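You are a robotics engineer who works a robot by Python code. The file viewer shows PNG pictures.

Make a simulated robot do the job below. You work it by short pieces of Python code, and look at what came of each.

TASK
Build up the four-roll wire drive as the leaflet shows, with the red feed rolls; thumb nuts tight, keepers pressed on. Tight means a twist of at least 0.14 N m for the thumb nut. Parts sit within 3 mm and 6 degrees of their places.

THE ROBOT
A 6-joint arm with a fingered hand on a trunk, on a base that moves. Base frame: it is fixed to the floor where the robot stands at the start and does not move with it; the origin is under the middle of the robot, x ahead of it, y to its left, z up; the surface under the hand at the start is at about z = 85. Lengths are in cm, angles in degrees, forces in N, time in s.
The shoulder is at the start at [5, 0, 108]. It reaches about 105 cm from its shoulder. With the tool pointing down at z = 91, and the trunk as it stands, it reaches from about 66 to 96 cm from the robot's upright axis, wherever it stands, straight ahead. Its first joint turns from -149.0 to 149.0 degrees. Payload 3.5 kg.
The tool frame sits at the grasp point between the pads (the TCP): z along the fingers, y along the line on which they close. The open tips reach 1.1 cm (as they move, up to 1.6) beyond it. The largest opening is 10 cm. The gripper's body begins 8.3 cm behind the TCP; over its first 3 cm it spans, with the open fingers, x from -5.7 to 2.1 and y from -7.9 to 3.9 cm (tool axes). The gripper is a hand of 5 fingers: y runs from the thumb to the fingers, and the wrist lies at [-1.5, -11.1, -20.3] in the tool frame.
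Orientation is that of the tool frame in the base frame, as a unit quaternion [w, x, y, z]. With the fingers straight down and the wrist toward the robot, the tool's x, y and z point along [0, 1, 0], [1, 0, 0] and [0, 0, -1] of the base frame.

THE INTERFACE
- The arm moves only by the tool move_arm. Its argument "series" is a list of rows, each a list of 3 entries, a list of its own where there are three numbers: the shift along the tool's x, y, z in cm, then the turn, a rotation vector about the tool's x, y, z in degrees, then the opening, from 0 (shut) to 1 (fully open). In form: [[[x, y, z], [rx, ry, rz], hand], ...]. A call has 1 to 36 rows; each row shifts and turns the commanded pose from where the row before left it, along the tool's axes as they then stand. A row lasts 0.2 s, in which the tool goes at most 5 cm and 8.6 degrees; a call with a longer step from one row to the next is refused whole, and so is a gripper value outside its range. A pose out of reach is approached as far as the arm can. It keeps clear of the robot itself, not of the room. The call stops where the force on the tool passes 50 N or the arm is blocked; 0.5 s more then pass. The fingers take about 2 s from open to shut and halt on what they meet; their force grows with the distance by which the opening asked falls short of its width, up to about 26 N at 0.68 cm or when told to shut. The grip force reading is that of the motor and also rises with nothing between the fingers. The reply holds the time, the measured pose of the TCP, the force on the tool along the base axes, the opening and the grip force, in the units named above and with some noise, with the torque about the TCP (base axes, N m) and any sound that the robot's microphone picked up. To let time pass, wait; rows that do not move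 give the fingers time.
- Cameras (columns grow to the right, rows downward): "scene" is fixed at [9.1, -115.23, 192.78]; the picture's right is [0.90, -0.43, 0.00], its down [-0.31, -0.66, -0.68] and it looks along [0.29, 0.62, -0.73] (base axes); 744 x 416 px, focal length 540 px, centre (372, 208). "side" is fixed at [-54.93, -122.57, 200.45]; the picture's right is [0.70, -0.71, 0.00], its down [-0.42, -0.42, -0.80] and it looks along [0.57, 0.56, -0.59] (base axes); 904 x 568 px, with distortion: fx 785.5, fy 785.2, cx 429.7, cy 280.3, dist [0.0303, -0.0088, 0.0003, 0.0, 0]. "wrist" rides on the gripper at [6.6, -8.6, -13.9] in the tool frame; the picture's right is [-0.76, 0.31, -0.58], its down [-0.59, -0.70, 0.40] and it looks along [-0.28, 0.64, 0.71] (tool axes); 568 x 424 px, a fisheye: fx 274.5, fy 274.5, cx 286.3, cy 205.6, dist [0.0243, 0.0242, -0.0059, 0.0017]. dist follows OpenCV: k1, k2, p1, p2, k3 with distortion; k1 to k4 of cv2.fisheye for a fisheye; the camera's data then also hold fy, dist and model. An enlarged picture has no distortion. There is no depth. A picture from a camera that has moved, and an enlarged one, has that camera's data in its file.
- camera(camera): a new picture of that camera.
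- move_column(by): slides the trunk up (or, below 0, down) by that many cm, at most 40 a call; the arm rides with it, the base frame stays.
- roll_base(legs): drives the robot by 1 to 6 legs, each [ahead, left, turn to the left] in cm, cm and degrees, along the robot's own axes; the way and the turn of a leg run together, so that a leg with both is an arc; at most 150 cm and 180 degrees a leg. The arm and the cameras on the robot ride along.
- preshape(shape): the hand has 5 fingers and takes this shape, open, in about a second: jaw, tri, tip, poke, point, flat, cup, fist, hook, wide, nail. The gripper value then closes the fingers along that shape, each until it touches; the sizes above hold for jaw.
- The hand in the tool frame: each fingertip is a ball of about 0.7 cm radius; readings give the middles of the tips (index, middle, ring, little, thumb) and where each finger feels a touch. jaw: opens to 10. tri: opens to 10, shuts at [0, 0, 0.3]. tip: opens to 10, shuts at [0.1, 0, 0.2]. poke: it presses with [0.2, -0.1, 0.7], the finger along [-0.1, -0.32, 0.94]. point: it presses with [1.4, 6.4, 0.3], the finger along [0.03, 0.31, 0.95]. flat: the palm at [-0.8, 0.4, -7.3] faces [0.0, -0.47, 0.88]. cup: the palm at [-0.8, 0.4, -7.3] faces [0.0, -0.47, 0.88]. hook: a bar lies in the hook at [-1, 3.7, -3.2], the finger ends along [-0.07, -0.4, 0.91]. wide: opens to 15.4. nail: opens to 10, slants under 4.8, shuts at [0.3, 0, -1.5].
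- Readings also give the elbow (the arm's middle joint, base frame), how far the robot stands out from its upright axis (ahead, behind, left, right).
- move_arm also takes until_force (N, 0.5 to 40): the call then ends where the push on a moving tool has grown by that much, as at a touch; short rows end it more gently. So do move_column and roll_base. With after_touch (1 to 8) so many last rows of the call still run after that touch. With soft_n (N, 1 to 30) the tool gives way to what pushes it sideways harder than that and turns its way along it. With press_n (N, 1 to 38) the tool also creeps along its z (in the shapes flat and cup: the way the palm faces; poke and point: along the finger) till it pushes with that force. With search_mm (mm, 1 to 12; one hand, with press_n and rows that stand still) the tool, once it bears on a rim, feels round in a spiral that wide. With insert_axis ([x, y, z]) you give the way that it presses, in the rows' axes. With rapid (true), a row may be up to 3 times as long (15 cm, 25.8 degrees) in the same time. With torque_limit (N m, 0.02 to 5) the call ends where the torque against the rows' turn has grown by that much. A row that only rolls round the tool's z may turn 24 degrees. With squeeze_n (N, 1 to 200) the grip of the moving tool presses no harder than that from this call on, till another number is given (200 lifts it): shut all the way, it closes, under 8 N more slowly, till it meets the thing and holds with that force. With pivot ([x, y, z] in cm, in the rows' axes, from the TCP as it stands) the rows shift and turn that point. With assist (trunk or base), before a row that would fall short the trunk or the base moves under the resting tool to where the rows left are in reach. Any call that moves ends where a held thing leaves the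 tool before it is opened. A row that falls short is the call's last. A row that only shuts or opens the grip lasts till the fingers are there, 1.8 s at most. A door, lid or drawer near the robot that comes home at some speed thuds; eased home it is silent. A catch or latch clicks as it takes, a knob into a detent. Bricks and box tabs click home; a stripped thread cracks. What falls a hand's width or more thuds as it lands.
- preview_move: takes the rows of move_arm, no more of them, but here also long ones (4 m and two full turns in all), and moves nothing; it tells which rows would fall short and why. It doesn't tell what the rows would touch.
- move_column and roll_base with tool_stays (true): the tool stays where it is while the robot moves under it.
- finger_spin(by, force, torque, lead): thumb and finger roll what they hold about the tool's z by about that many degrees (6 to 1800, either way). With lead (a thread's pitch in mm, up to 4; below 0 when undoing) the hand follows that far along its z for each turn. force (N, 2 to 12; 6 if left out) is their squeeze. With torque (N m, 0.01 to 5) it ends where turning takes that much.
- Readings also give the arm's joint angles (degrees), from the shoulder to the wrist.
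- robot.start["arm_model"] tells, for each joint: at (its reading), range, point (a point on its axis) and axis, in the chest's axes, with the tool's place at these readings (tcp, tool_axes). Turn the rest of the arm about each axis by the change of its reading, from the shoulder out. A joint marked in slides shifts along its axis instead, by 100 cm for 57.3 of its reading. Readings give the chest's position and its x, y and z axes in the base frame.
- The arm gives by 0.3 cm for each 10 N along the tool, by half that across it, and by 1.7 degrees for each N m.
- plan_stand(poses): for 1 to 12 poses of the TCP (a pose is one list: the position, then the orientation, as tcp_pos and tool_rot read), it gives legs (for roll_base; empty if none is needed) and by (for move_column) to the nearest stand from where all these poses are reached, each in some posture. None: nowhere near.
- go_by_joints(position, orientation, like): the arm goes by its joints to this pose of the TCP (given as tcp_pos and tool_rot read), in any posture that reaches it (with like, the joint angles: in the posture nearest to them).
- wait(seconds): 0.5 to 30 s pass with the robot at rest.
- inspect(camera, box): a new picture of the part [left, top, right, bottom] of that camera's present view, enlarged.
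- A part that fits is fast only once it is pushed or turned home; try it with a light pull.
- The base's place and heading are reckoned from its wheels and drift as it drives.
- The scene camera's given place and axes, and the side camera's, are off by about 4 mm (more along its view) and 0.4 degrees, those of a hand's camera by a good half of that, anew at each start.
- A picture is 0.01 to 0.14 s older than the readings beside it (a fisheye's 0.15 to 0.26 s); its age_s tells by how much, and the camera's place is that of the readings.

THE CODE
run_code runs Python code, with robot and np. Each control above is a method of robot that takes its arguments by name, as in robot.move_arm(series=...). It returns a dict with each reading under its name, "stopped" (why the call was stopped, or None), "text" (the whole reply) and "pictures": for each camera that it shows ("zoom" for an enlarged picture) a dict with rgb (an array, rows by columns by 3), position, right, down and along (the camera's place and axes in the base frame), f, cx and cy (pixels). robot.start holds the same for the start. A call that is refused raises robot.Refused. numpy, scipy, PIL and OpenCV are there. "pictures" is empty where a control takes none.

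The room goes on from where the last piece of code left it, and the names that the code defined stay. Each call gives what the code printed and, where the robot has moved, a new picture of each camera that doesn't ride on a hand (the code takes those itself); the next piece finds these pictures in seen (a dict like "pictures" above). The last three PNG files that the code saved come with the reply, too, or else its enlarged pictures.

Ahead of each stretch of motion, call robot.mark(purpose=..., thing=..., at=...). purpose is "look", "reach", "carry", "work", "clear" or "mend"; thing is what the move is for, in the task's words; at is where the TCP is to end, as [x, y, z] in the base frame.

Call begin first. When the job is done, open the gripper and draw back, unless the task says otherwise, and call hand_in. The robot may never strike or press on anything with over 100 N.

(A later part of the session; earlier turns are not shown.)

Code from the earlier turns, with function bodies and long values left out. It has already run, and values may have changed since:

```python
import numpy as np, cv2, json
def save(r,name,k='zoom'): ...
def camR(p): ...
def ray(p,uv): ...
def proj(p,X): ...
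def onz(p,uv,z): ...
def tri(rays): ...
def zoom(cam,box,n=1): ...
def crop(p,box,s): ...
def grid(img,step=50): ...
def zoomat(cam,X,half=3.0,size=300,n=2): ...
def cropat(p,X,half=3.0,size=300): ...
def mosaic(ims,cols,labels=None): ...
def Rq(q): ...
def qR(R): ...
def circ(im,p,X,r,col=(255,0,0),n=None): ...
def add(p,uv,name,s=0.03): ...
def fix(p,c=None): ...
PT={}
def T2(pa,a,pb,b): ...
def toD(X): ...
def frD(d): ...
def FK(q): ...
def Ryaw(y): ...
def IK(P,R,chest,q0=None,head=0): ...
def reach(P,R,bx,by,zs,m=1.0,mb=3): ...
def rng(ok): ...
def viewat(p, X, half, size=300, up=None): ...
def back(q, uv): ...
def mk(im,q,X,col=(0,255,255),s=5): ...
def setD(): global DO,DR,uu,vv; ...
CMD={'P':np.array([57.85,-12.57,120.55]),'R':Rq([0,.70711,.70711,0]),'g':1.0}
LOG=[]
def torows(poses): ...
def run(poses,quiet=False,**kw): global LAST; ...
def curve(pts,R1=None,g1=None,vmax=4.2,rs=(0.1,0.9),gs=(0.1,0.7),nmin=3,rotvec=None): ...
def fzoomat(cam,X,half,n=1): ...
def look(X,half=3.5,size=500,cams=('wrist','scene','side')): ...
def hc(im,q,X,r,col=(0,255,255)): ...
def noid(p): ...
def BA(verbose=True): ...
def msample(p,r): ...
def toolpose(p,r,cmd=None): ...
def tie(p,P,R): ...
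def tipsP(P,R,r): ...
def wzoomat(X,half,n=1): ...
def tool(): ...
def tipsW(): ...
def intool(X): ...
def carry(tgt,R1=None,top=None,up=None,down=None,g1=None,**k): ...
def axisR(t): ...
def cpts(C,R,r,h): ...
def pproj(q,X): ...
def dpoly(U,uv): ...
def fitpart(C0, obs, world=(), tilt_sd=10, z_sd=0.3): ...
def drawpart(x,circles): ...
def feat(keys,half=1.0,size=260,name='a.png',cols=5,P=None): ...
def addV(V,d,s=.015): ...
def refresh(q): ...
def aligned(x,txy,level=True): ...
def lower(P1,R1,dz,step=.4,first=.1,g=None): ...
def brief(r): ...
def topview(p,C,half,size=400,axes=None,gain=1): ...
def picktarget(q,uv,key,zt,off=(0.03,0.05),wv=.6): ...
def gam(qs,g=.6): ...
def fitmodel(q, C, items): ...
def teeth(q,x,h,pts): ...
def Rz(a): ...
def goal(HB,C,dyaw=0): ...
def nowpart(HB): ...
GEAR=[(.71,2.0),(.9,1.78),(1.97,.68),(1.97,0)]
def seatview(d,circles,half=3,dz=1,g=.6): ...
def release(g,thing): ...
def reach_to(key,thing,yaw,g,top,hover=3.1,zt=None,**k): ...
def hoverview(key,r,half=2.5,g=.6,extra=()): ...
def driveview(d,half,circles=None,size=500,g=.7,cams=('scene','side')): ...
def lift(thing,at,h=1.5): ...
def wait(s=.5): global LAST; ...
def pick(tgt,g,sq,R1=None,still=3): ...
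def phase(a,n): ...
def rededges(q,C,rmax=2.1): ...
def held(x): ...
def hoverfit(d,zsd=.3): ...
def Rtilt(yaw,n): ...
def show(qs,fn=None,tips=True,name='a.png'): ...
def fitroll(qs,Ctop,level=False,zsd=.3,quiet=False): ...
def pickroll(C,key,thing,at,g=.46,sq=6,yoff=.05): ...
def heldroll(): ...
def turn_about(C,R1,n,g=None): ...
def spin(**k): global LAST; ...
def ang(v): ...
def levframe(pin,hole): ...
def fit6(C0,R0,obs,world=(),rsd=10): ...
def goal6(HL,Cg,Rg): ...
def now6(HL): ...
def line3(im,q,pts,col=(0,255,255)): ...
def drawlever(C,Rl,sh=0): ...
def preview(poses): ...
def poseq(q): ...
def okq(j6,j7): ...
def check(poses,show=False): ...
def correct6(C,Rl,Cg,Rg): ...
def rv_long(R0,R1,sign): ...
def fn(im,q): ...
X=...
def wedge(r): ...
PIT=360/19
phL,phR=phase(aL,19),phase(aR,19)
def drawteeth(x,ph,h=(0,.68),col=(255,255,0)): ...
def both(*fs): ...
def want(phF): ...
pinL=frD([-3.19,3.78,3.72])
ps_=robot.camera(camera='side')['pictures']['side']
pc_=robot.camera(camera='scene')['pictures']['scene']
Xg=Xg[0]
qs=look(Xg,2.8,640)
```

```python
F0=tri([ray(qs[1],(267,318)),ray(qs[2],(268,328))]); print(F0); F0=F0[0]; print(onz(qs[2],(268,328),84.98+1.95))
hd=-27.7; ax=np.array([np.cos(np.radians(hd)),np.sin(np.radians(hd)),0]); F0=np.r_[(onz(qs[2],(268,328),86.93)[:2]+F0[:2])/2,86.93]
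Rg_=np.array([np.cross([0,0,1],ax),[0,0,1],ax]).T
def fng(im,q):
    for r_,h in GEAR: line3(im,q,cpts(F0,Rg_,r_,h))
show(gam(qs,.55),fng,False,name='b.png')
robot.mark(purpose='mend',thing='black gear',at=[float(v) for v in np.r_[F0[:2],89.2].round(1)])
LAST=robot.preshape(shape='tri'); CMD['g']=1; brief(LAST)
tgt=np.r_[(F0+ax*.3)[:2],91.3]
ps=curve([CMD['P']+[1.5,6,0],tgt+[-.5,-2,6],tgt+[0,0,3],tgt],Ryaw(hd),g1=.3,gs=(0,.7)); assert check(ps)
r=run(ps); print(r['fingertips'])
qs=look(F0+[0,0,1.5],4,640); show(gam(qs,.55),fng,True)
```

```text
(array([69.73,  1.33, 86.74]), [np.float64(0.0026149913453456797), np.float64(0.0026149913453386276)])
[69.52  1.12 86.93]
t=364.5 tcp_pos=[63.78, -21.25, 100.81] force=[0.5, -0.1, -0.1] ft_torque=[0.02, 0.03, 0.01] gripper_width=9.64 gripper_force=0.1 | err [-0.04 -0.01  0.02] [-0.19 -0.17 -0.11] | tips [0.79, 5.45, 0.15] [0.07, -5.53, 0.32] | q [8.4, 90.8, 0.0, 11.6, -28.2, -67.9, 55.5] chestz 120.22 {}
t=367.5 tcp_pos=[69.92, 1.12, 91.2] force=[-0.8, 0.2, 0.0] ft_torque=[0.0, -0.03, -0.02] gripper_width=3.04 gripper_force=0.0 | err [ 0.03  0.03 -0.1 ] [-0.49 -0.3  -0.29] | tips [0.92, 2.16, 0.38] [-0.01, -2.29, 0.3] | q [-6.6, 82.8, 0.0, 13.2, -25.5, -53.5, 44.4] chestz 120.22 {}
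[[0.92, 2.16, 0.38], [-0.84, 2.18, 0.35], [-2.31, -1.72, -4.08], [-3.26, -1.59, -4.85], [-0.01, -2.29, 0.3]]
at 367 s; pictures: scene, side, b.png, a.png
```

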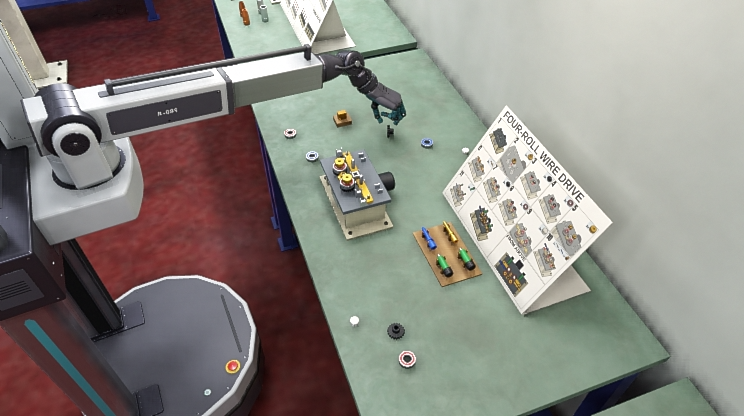

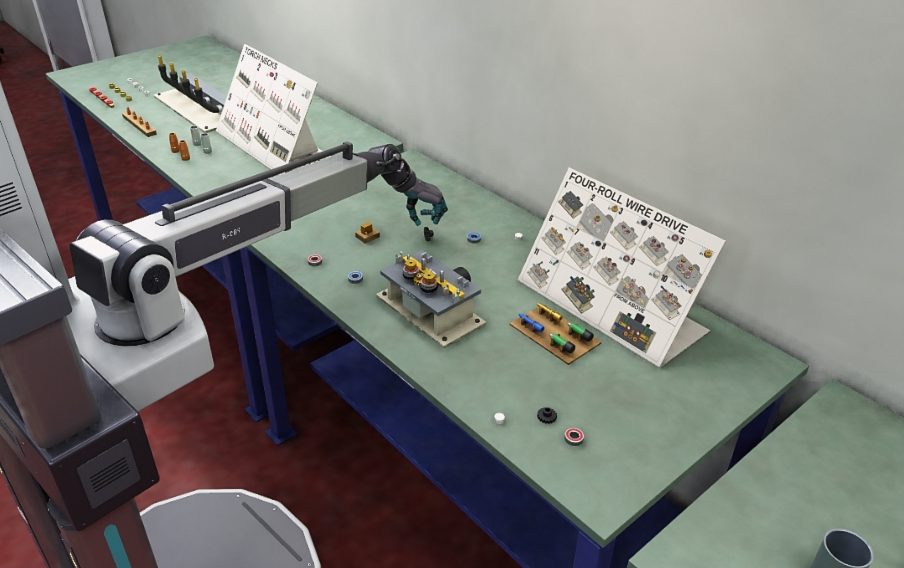

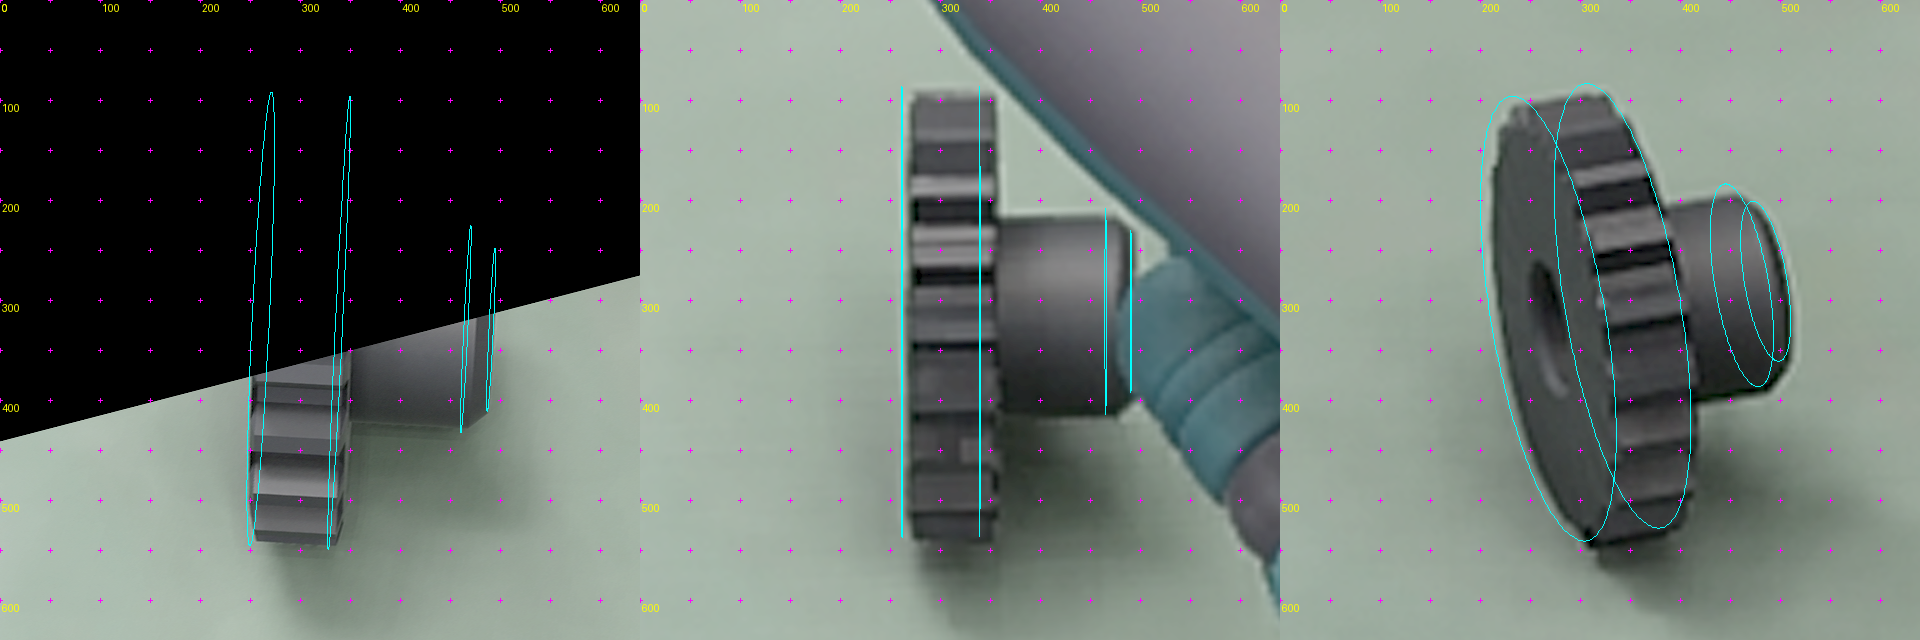

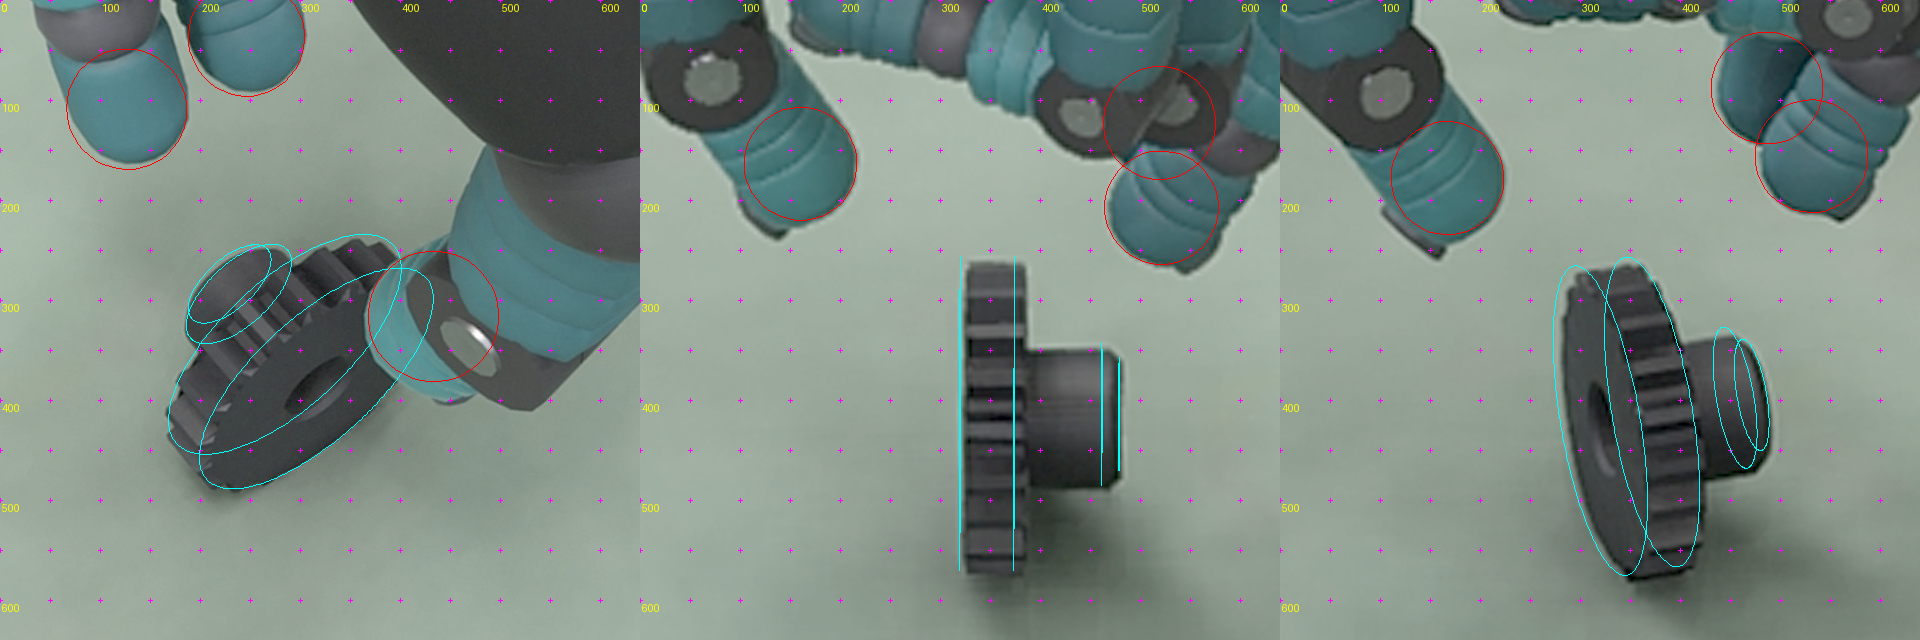

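```python
R=CMD['R']; off=CMD['P']-tool()[0]; off[:2]=0
way=[(.25,90.8),(.1,90.0),(-.15,89.4),(-.55,89.17),(-1.0,89.15),(-1.45,89.15),(-1.9,89.18),(-2.3,89.25),(-2.65,89.4),(-2.8,89.7),(-2.6,90.0),(-2.25,90.15),(-2.0,90.2)]
ps=[(np.r_[(F0+ax*s)[:2],z]+off,R,.3) for s,z in way]
r=run(ps,until_force=4); print(r['fingertips'])
Xf=np.r_[(F0-ax*1.9)[:2],86.0]
qs=look(Xf,4,640); show(gam(qs,.55),None,True)
```

```text
t=370.6 tcp_pos=[67.89, 2.29, 90.16] force=[-0.6, -0.7, -1.0] ft_torque=[0.02, -0.01, 0.02] gripper_width=3.04 gripper_force=0.0 | err [ 0.04  0.13 -0.14] [-0.49 -0.3  -0.29] | tips [0.92, 2.16, 0.38] [-0.01, -2.29, 0.3] | q [-7.7, 81.8, 0.0, 12.2, -26.3, -53.1, 46.1] chestz 120.21 {}
[[0.92, 2.16, 0.38], [-0.84, 2.18, 0.35], [-2.36, -1.63, -4.15], [-3.26, -1.59, -4.85], [-0.01, -2.29, 0.3]]
at 371 s; pictures: scene, side, a.png
```

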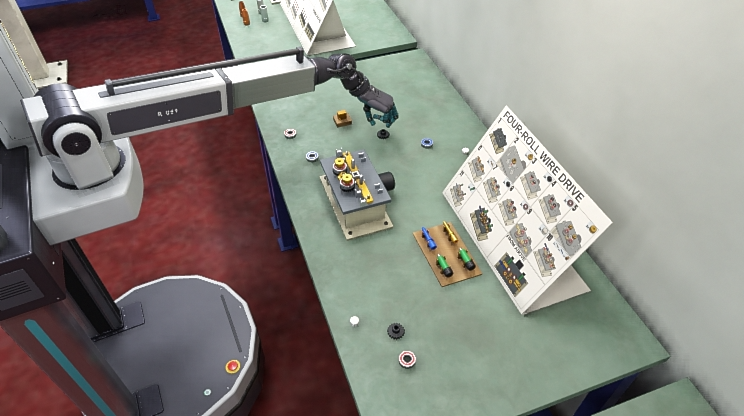

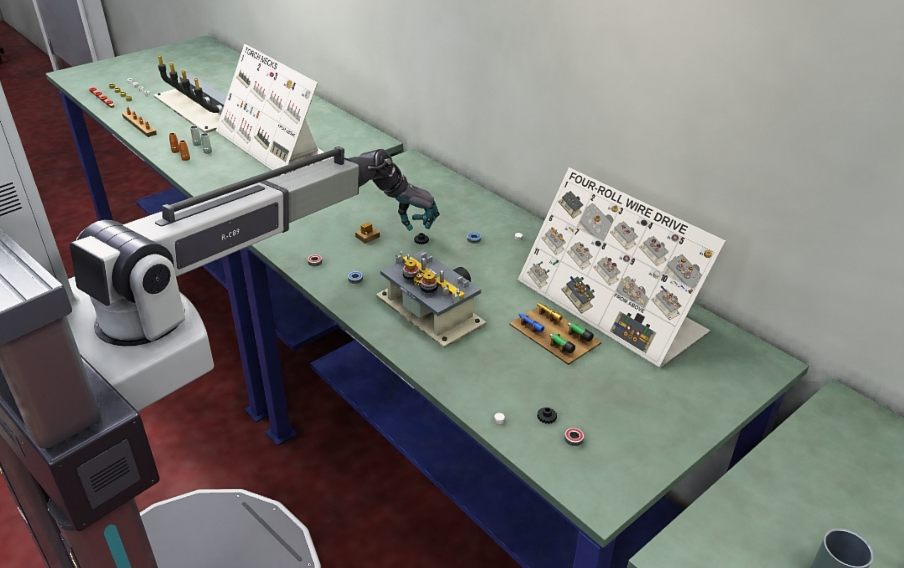

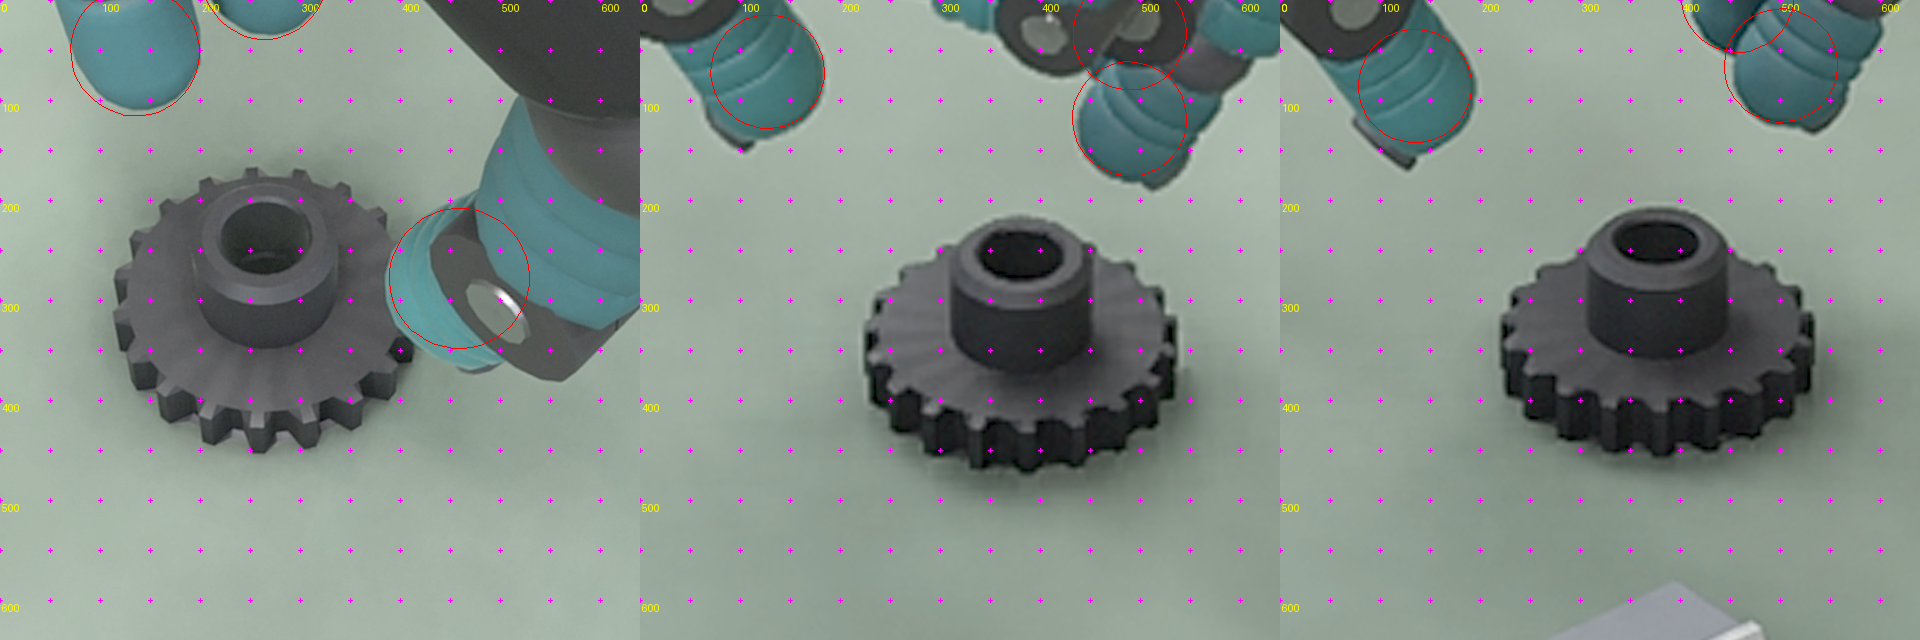

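```python
print(tri([ray(qs[0],(266,237)),ray(qs[1],(379,254)),ray(qs[2],(376,243))]))
Xs=[onz(q_,uv,86.98) for q_,uv in zip(qs,[(266,237),(379,254),(376,243)])]; print(np.array(Xs))
PT['gearC']=.6*Xs[0]+.2*Xs[1]+.2*Xs[2]
def descend(X,zt,yoff,g,R1=None,xoff=.03,uf=3):
    P,R=tool(); R1=CMD['R'] if R1 is None else R1
    tgt=np.r_[X[:2],zt]-R1@[xoff,yoff,0]+(CMD['P']-P)*[.5,.5,1]
    ps=curve([np.r_[tgt[:2],(tgt[2]+CMD['P'][2]*2)/3],np.r_[tgt[:2],(tgt[2]*2+CMD['P'][2])/3],tgt],R1,g1=g,vmax=1.0,gs=(0,.5))
    return run(ps,until_force=uf)
r=descend(PT['gearC'],86.92,.1,.26); print(r['fingertips'])
q=look(PT['gearC']-[0,0,.5],2.7,640,('wrist',))[0]
def fq(im,q): hc(im,q,PT['gearC'],.71); mk(im,q,PT['gearC'])
show(gam([q],.55),fq,True); print(intool(PT['gearC']))
```

```text
(array([68.71,  1.88, 86.95]), [np.float64(0.08179988251583757), np.float64(0.056057363325469525), np.float64(0.03994219281137966)])
[[68.78  1.86 86.98]
 [68.64  1.87 86.98]
 [68.62  1.8  86.98]]
t=372.5 tcp_pos=[68.57, 1.88, 86.84] force=[0.2, -0.3, 0.9] ft_torque=[0.01, 0.0, 0.0] gripper_width=2.72 gripper_force=0.1 | err [-0.03  0.03 -0.19] [-0.49 -0.3  -0.29] | tips [0.87, 1.97, 0.4] [0.03, -2.09, 0.33] | q [-7.3, 79.2, 0.0, 13.0, -27.1, -50.7, 47.2] chestz 120.21 {}
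[[0.87, 1.97, 0.4], [-0.93, 1.97, 0.38], [-2.38, -1.64, -4.08], [-3.4, -1.63, -4.85], [0.03, -2.09, 0.33]]
[ 0.05  0.07 -0.04]
at 373 s; pictures: scene, side, a.png
```

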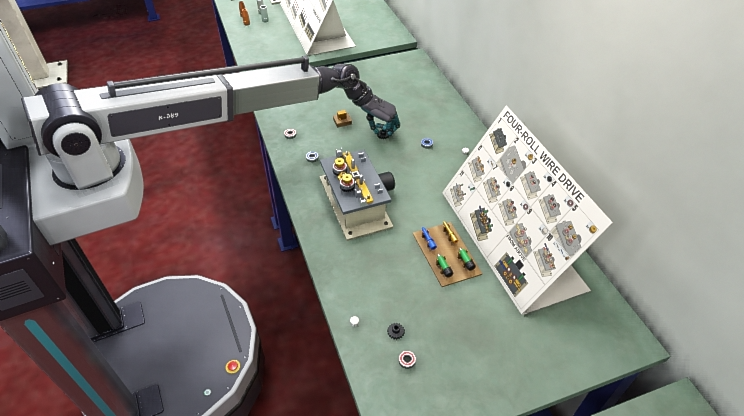

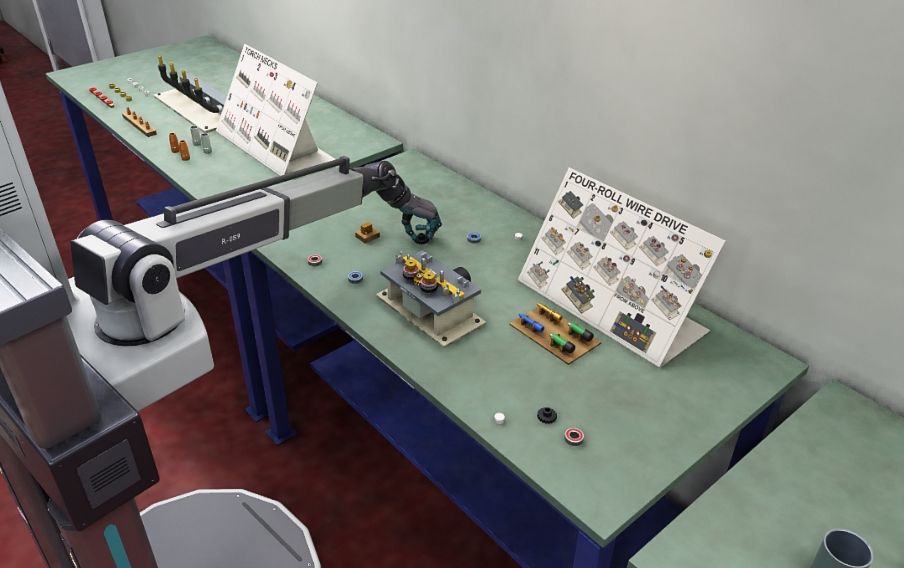

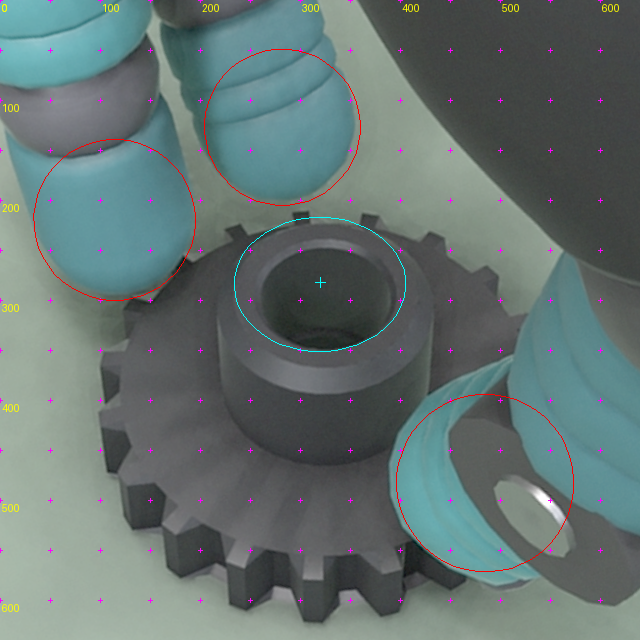

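```python
print(intool(onz(q,(326,294),86.98)))
def close(sq,still=3):
    P=CMD['P'].copy(); R=CMD['R']; r=run([(P,R,0)]*(1+still),squeeze_n=sq); print(r['fingertips'],r.get('touch')); return r
r=close(7); t=r.get('touch')
if t and t[0] and t[1] and t[4] and r['gripper_force']>5:
    r=lift('black gear',frD([-3.19,3.78,2.7])); print(r['fingertips'],r.get('touch'))
P,R=tool(); f=np.array(r['fingertips']); C0=P+R@[0.03,f[4,1]+1.52,0]-[0,0,1.9]
qs=look(C0+[0,0,.8],2.7,640); show(gam(qs,.55),drawpart(np.r_[C0,np.zeros(5)],GEAR),False)
```

```text
[ 0.08 -0.05 -0.04]
t=374.2 tcp_pos=[68.58, 1.71, 86.89] force=[-0.3, 0.9, 1.5] ft_torque=[-0.01, 0.06, -0.01] gripper_width=1.47 gripper_force=4.6 | err [-0.02 -0.14 -0.14] [-0.49 -0.3  -0.29] | tips [0.9, 1.04, 0.25] [0.12, -1.72, 0.28] | q [-7.3, 79.3, 0.0, 12.9, -27.1, -50.7, 47.2] chestz 120.22 {'mean force': [0.09, -0.06, 0.67], 'touch': [[0.5, 0.56, 0.28], [-0.4, 1.65, 1.15], None, None, [-0.1, -1.56, 1.05]]}
[[0.9, 1.04, 0.25], [-0.91, 1.55, 0.41], [-2.35, -1.84, -4.34], [-3.2, -1.7, -5.24], [0.12, -1.72, 0.28]] [[0.5, 0.56, 0.28], [-0.4, 1.65, 1.15], None, None, [-0.1, -1.56, 1.05]]
at 374 s; pictures: scene, side, a.png
```

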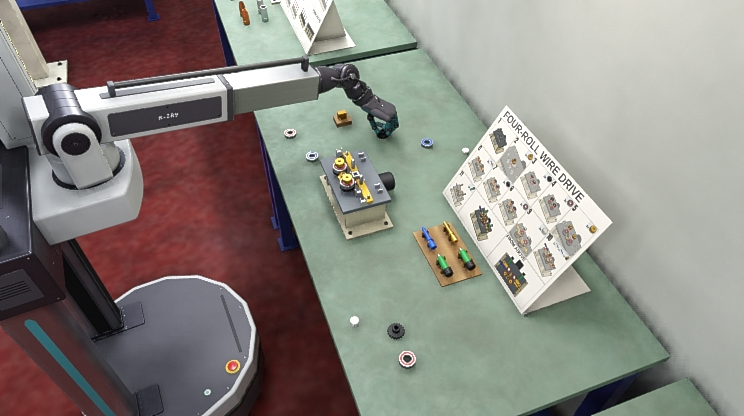

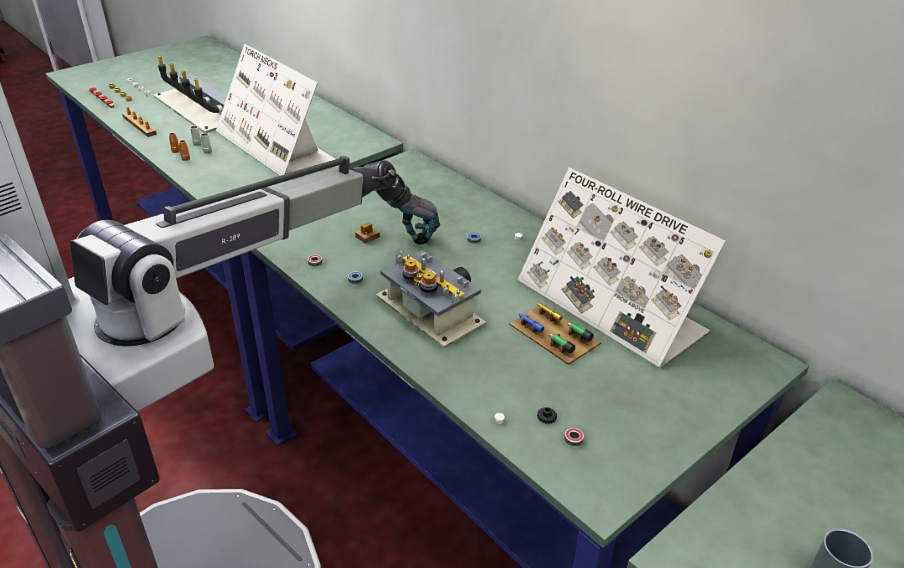

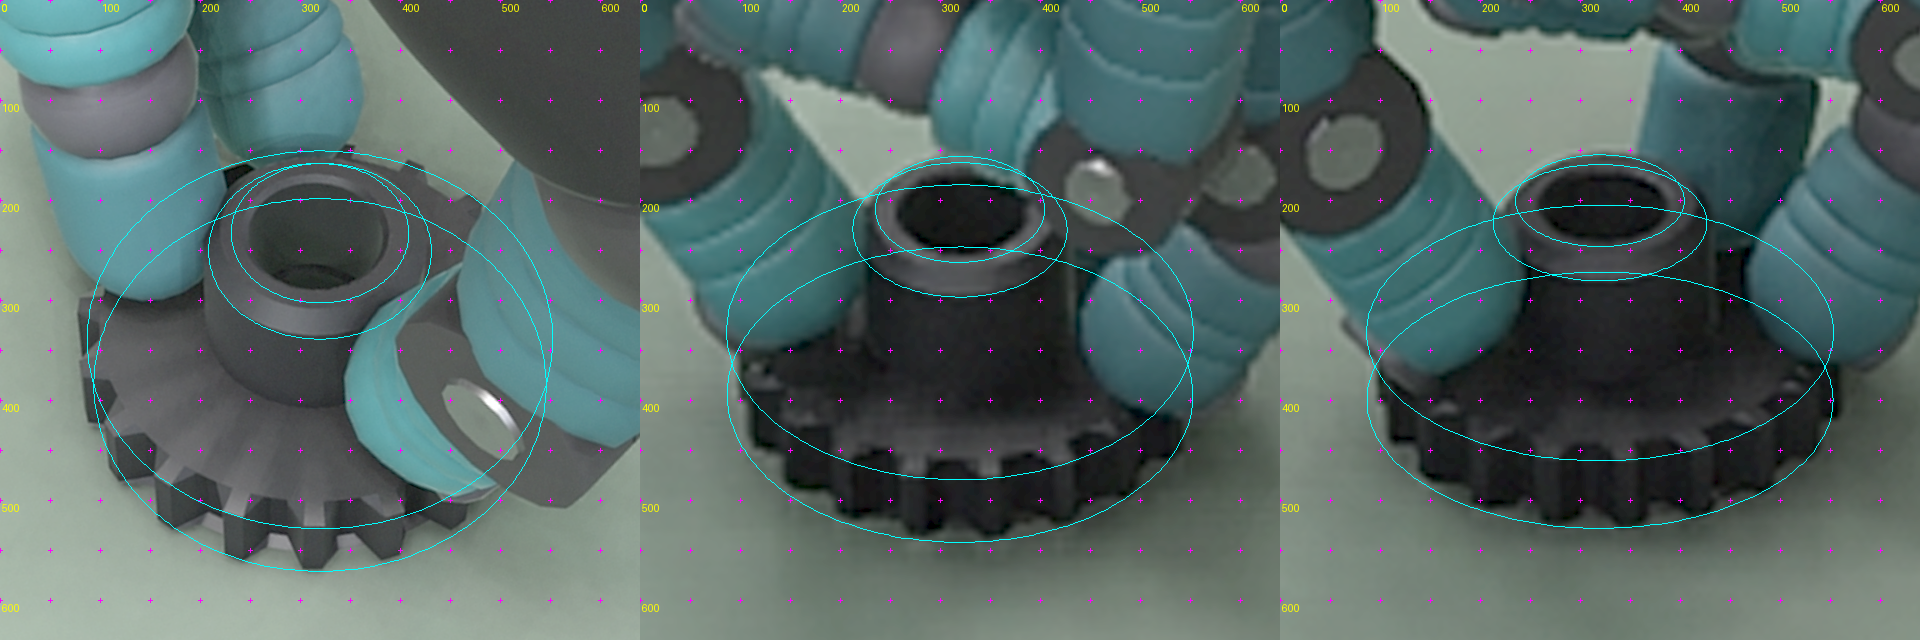

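```python
P=CMD['P'].copy(); R=CMD['R']
P2=P+[0,0,.16]+R@[0.03,-.12,0]
r=run([(P,R,.26),(P2,R,.26)]+[(P2,R,0)]*4,squeeze_n=7); print(r['fingertips'],r.get('touch'))
P,R=tool(); f=np.array(r['fingertips']); C0=np.r_[(P+R@[0.03,f[4,1]+1.52,0])[:2],84.98]
qs=look(C0+[0,0,.8],2.7,640); show(gam(qs,.55),drawpart(np.r_[C0,np.zeros(5)],GEAR),False)
```

```text
t=377.1 tcp_pos=[68.61, 1.9, 87.12] force=[0.1, -0.1, -1.1] ft_torque=[-0.01, -0.01, -0.01] gripper_width=1.24 gripper_force=4.6 | err [ 0.1  -0.04 -0.07] [-0.49 -0.3  -0.29] | tips [0.9, 1.3, 0.22] [0.05, -1.35, 0.31] | q [-7.4, 79.4, 0.0, 12.9, -27.1, -50.8, 47.2] chestz 120.21 {'mean force': [0.09, -0.13, 0.2], 'touch': [[0.59, 0.84, 0.26], [-0.58, 0.56, 0.3], None, None, [-0.02, -0.85, 0.27]]}
[[0.9, 1.3, 0.22], [-0.9, 1.04, 0.28], [-2.27, -1.83, -4.76], [-3.22, -1.74, -5.55], [0.05, -1.35, 0.31]] [[0.59, 0.84, 0.26], [-0.58, 0.56, 0.3], None, None, [-0.02, -0.85, 0.27]]
at 377 s; pictures: scene, side, a.png
```

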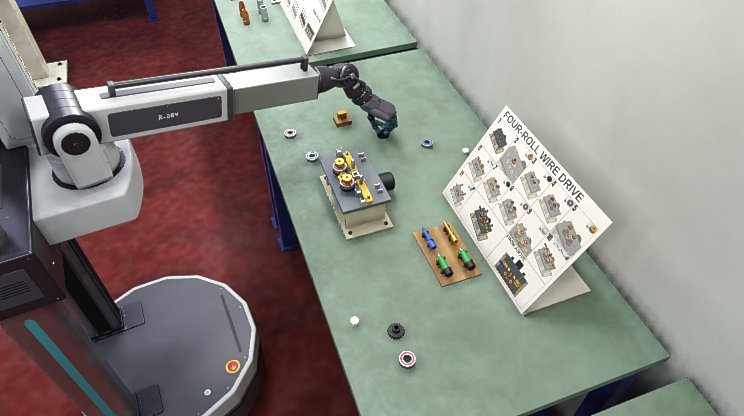

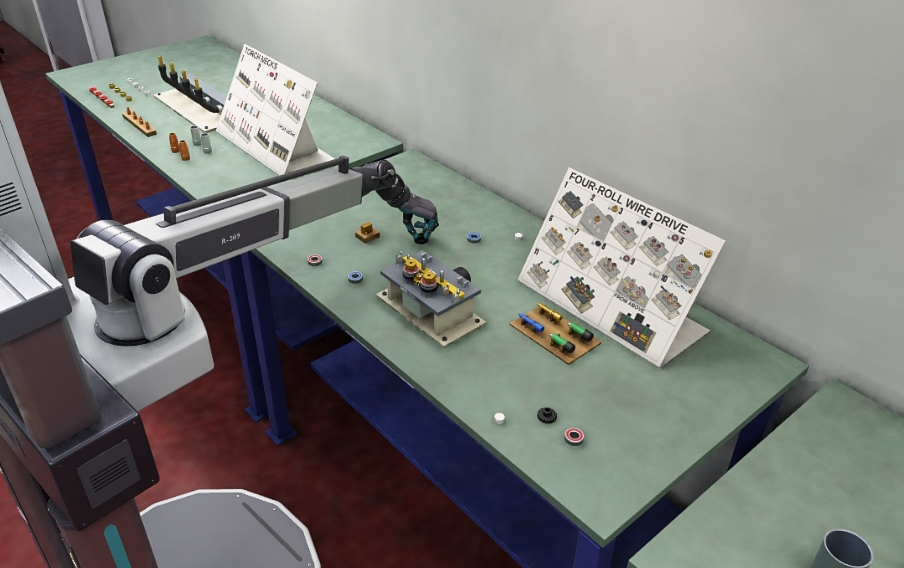

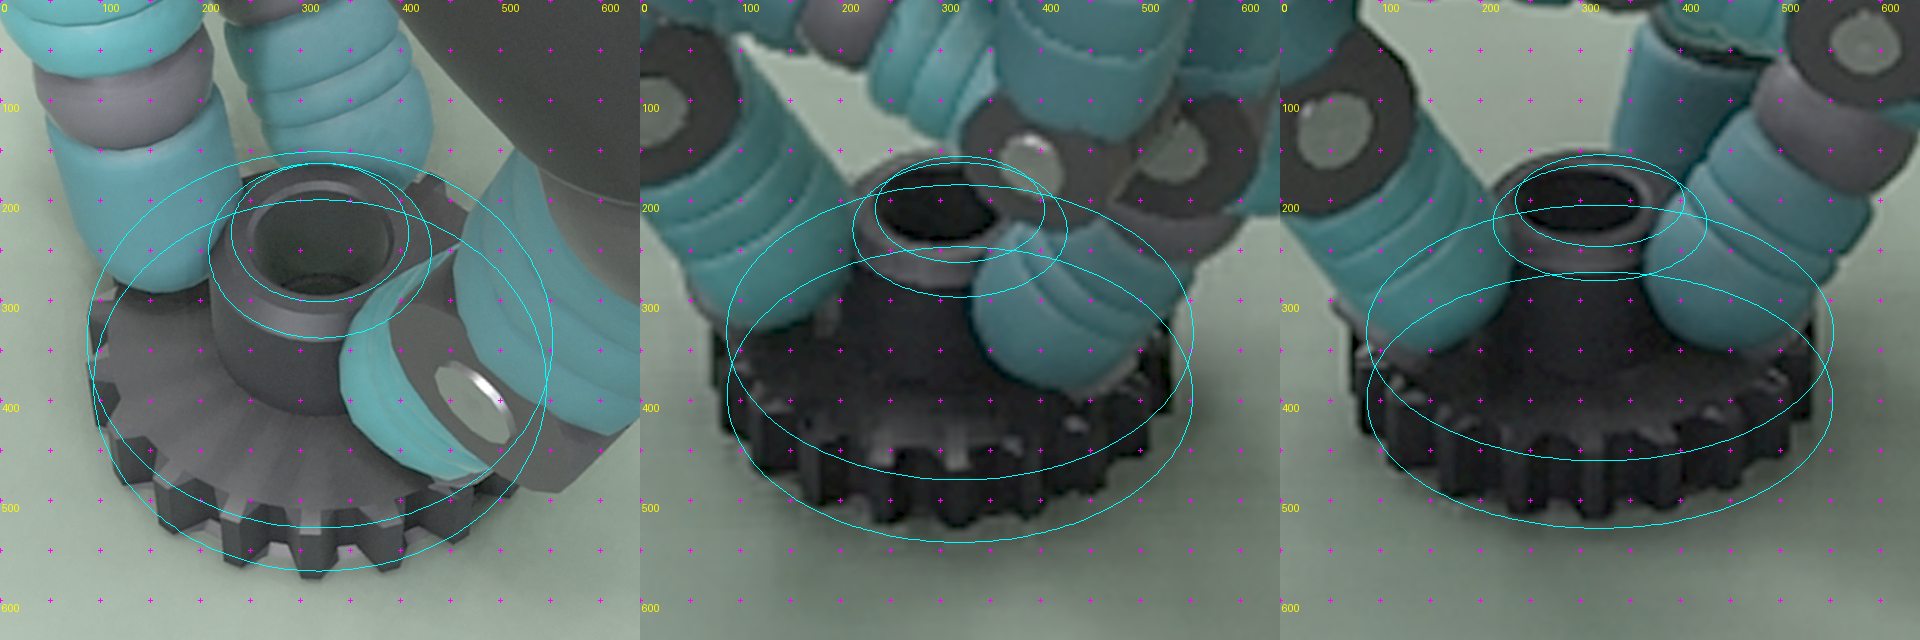

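```python
r=lift('black gear',frD([-3.19,3.78,2.9])); print(r['fingertips'],r.get('touch'))
P,R=tool(); f=np.array(r['fingertips']); C0=P+R@[0.0,f[4,1]+1.4,0]-[0,0,2.1]
qs=look(C0+[0,0,.8],2.7,640); show(gam(qs,.55),drawpart(np.r_[C0,np.zeros(5)],GEAR),False)
```

```text
t=378.4 tcp_pos=[68.6, 1.86, 88.56] force=[-0.2, -0.3, -0.7] ft_torque=[0.01, -0.03, 0.01] gripper_width=1.15 gripper_force=5.4 | err [ 0.09 -0.08 -0.13] [-0.39 -0.24 -0.2 ] | tips [0.9, 1.3, 0.22] [0.05, -1.35, 0.31] | q [-7.4, 80.6, 0.0, 12.7, -26.7, -51.9, 46.5] chestz 120.21 {'touch': [[0.6, 0.83, 0.33], [-0.39, 0.59, 0.43], None, None, [-0.05, -0.77, 0.25]]}
[[0.9, 1.3, 0.22], [-0.97, 1.08, 0.42], [-2.37, -1.87, -5.35], [-3.21, -1.82, -6.11], [0.05, -1.35, 0.31]] [[0.6, 0.83, 0.33], [-0.39, 0.59, 0.43], None, None, [-0.05, -0.77, 0.25]]
at 378 s; pictures: scene, side, a.png
```

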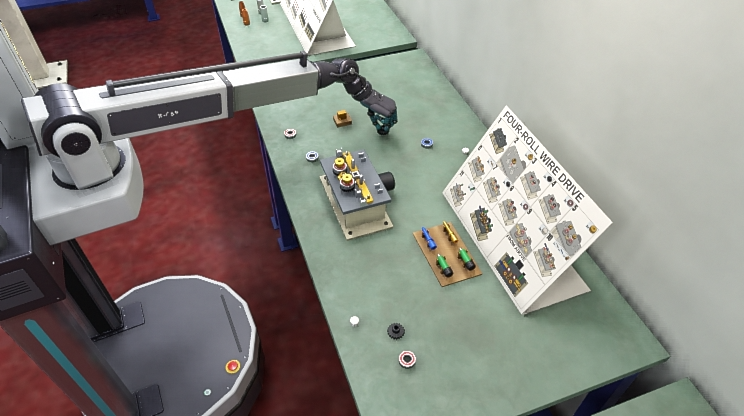

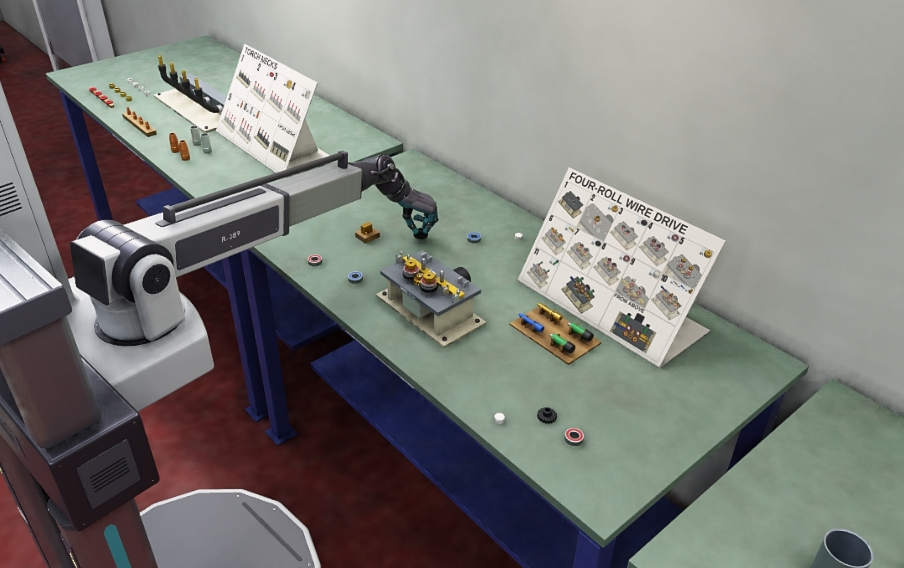

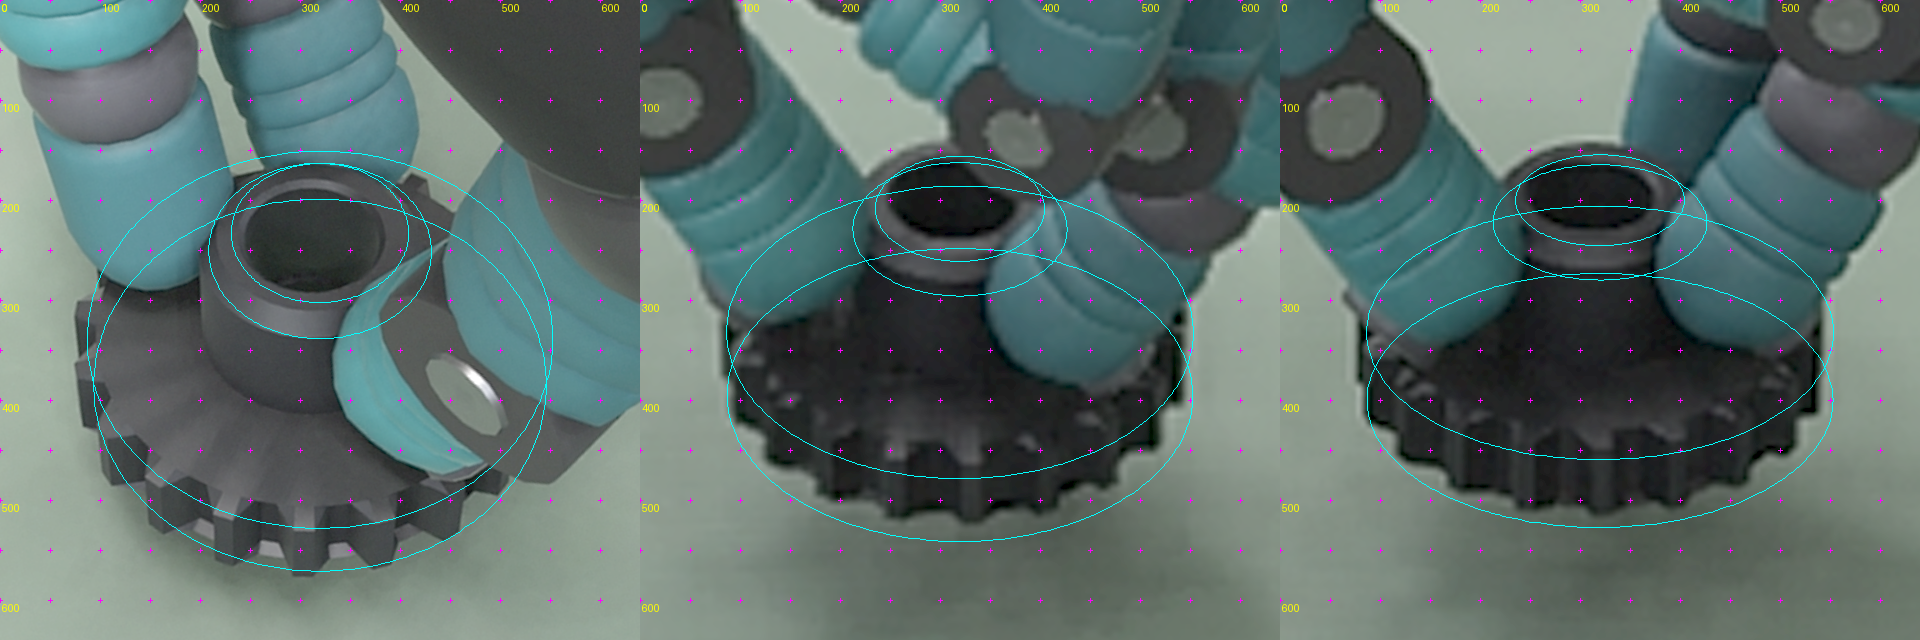

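```python
W_,S_,D_=qs
tw=[(304,576),(379,567),(447,537),(228,567),(160,532),(110,483),(84,423)]; tt=[(76,372),(79,300),(415,177)]
obs=[(W_,.57,2,[(243,240),(386,238),(314,178),(315,304)]),(W_,.9,1.78,[(200,262),(310,343)]),(W_,.9,.73,[(315,413),(225,375)]),
(W_,1.97,.68,tt),(W_,1.97,0,tw),
(D_,.57,2,[(243,195),(378,195)]),(D_,1.97,0,[(323,511),(398,503),(463,483),(510,450),(535,410),(247,503),(177,485),(120,455),(90,418)]),
(S_,1.97,0,[(333,522),(402,507),(462,482),(510,447),(258,520),(190,500),(135,465),(97,420)])]
x=fitpart(C0,obs); HB=held(x); print(HB[0])
a=np.r_[teeth(W_,x,0,tw),teeth(W_,x,.68,tt)]; print(a%PIT); ph=phase(a,19); print(ph)
y0=ang(CMD['R'][:,1]); dys=[(want(phL)-ph)%PIT-k*PIT for k in range(1,7)]; print([round(y0+d,1) for d in dys])
dy=min(dys,key=lambda d:abs(y0+d+94))
P1,R1=goal(HB,pinL+[0,0,.45],dy); print(P1,ang(R1[:,1]))
ps=carry(P1,R1,top=105,up=10,rs=(.2,.88),vmax=3.4); assert check(ps)
print(np.array([np.r_[p,toD(p),ang(R[:,1])] for p,R,g in ps]).round(1))
```

```text
bottom [68.67  2.01 86.65] D [-24.42  20.49  -7.27] tilt [ 0.94 -1.9 ] wrist shift [-0.   -0.    0.03] sd [0.03 0.04 0.04 0.64 0.72] rms 1.01
[0.17 0.02 1.99]
[ 1.94  1.18  1.02  2.78  2.89  3.28  3.29  1.54 17.71  1.99]
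1.9115961022936947
[np.float64(-34.4), np.float64(-53.4), np.float64(-72.3), np.float64(-91.3), np.float64(-110.2), np.float64(-129.1)]
[ 49.94 -17.59 100.09] -91.26961123644472
[[ 68.5   1.9  89.1 -24.3  20.3  -4.8 -27.7]
 [ 68.5   1.9  90.5 -24.3  20.3  -3.5 -27.7]
 [ 68.4   1.8  92.7 -24.2  20.3  -1.3 -27.7]
 [ 67.8   1.2  95.6 -23.5  19.7   1.6 -30.1]
 [ 66.2  -0.5  97.8 -21.7  18.3   3.9 -36.8]
 [ 64.2  -2.6  99.3 -19.4  16.4   5.4 -44.1]
 [ 62.   -4.9 100.4 -16.9  14.5   6.5 -51.4]
 [ 59.8  -7.2 101.4 -14.4  12.5   7.5 -58.7]
 [ 57.6  -9.5 102.2 -11.9  10.5   8.3 -66.1]
 [ 55.4 -11.9 102.8  -9.4   8.5   8.9 -73.4]
 [ 53.1 -14.2 103.3  -6.8   6.5   9.4 -80.7]
 [ 51.  -16.5 103.3  -4.4   4.6   9.4 -87.8]
 [ 50.  -17.5 101.8  -3.2   3.7   7.9 -91.2]
 [ 49.9 -17.6 100.5  -3.2   3.7   6.6 -91.3]
 [ 49.9 -17.6 100.1  -3.2   3.7   6.2 -91.3]]
at 378 s; pictures: scene, side
```

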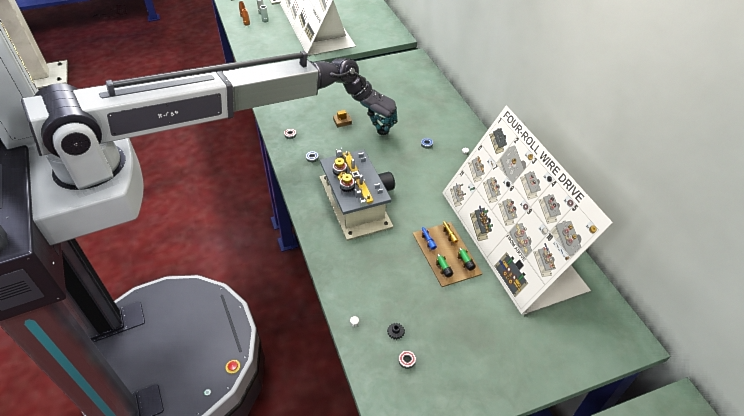

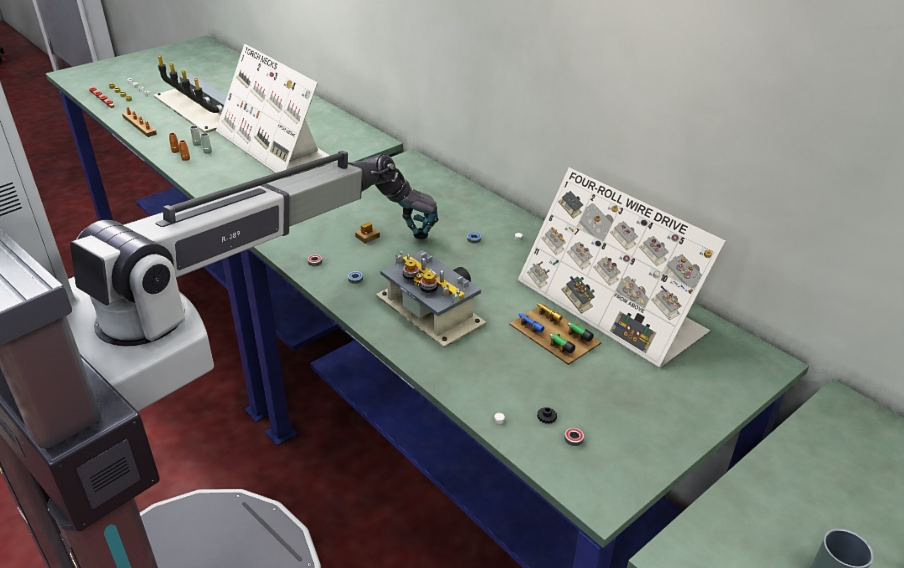

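```python
robot.mark(purpose='carry',thing='black gear',at=[float(v) for v in (P1-[0,0,3.37]).round(1)])
r=run(ps); print(r['fingertips'],r.get('touch'))
x=nowpart(HB); phn=ph+dy
qs=look(x[:3]+[0,0,-.2],3.4,640); show(gam(qs,.55),both(drawpart(x,GEAR),drawteeth(x,phn)),False)
```

```text
t=382.5 tcp_pos=[49.88, -17.61, 100.06] force=[-0.4, -0.7, 0.9] ft_torque=[0.02, 0.01, 0.01] gripper_width=1.15 gripper_force=7.4 | err [-0.06 -0.02 -0.03] [-0.12 -0.21  0.1 ] | tips [0.81, 1.25, 0.28] [0.05, -1.35, 0.31] | q [3.6, 90.2, 0.0, 6.9, -35.9, -89.9, 87.0] chestz 120.22 {'touch': [[0.5, 0.82, 0.28], [-0.48, 0.64, 0.26], None, None, [-0.03, -0.74, 0.33]]}
[[0.81, 1.25, 0.28], [-0.7, 0.98, 0.26], [-2.33, -1.97, -5.53], [-3.13, -1.74, -6.26], [0.05, -1.35, 0.31]] [[0.5, 0.82, 0.28], [-0.48, 0.64, 0.26], None, None, [-0.03, -0.74, 0.33]]
at 382 s; pictures: scene, side, a.png
```

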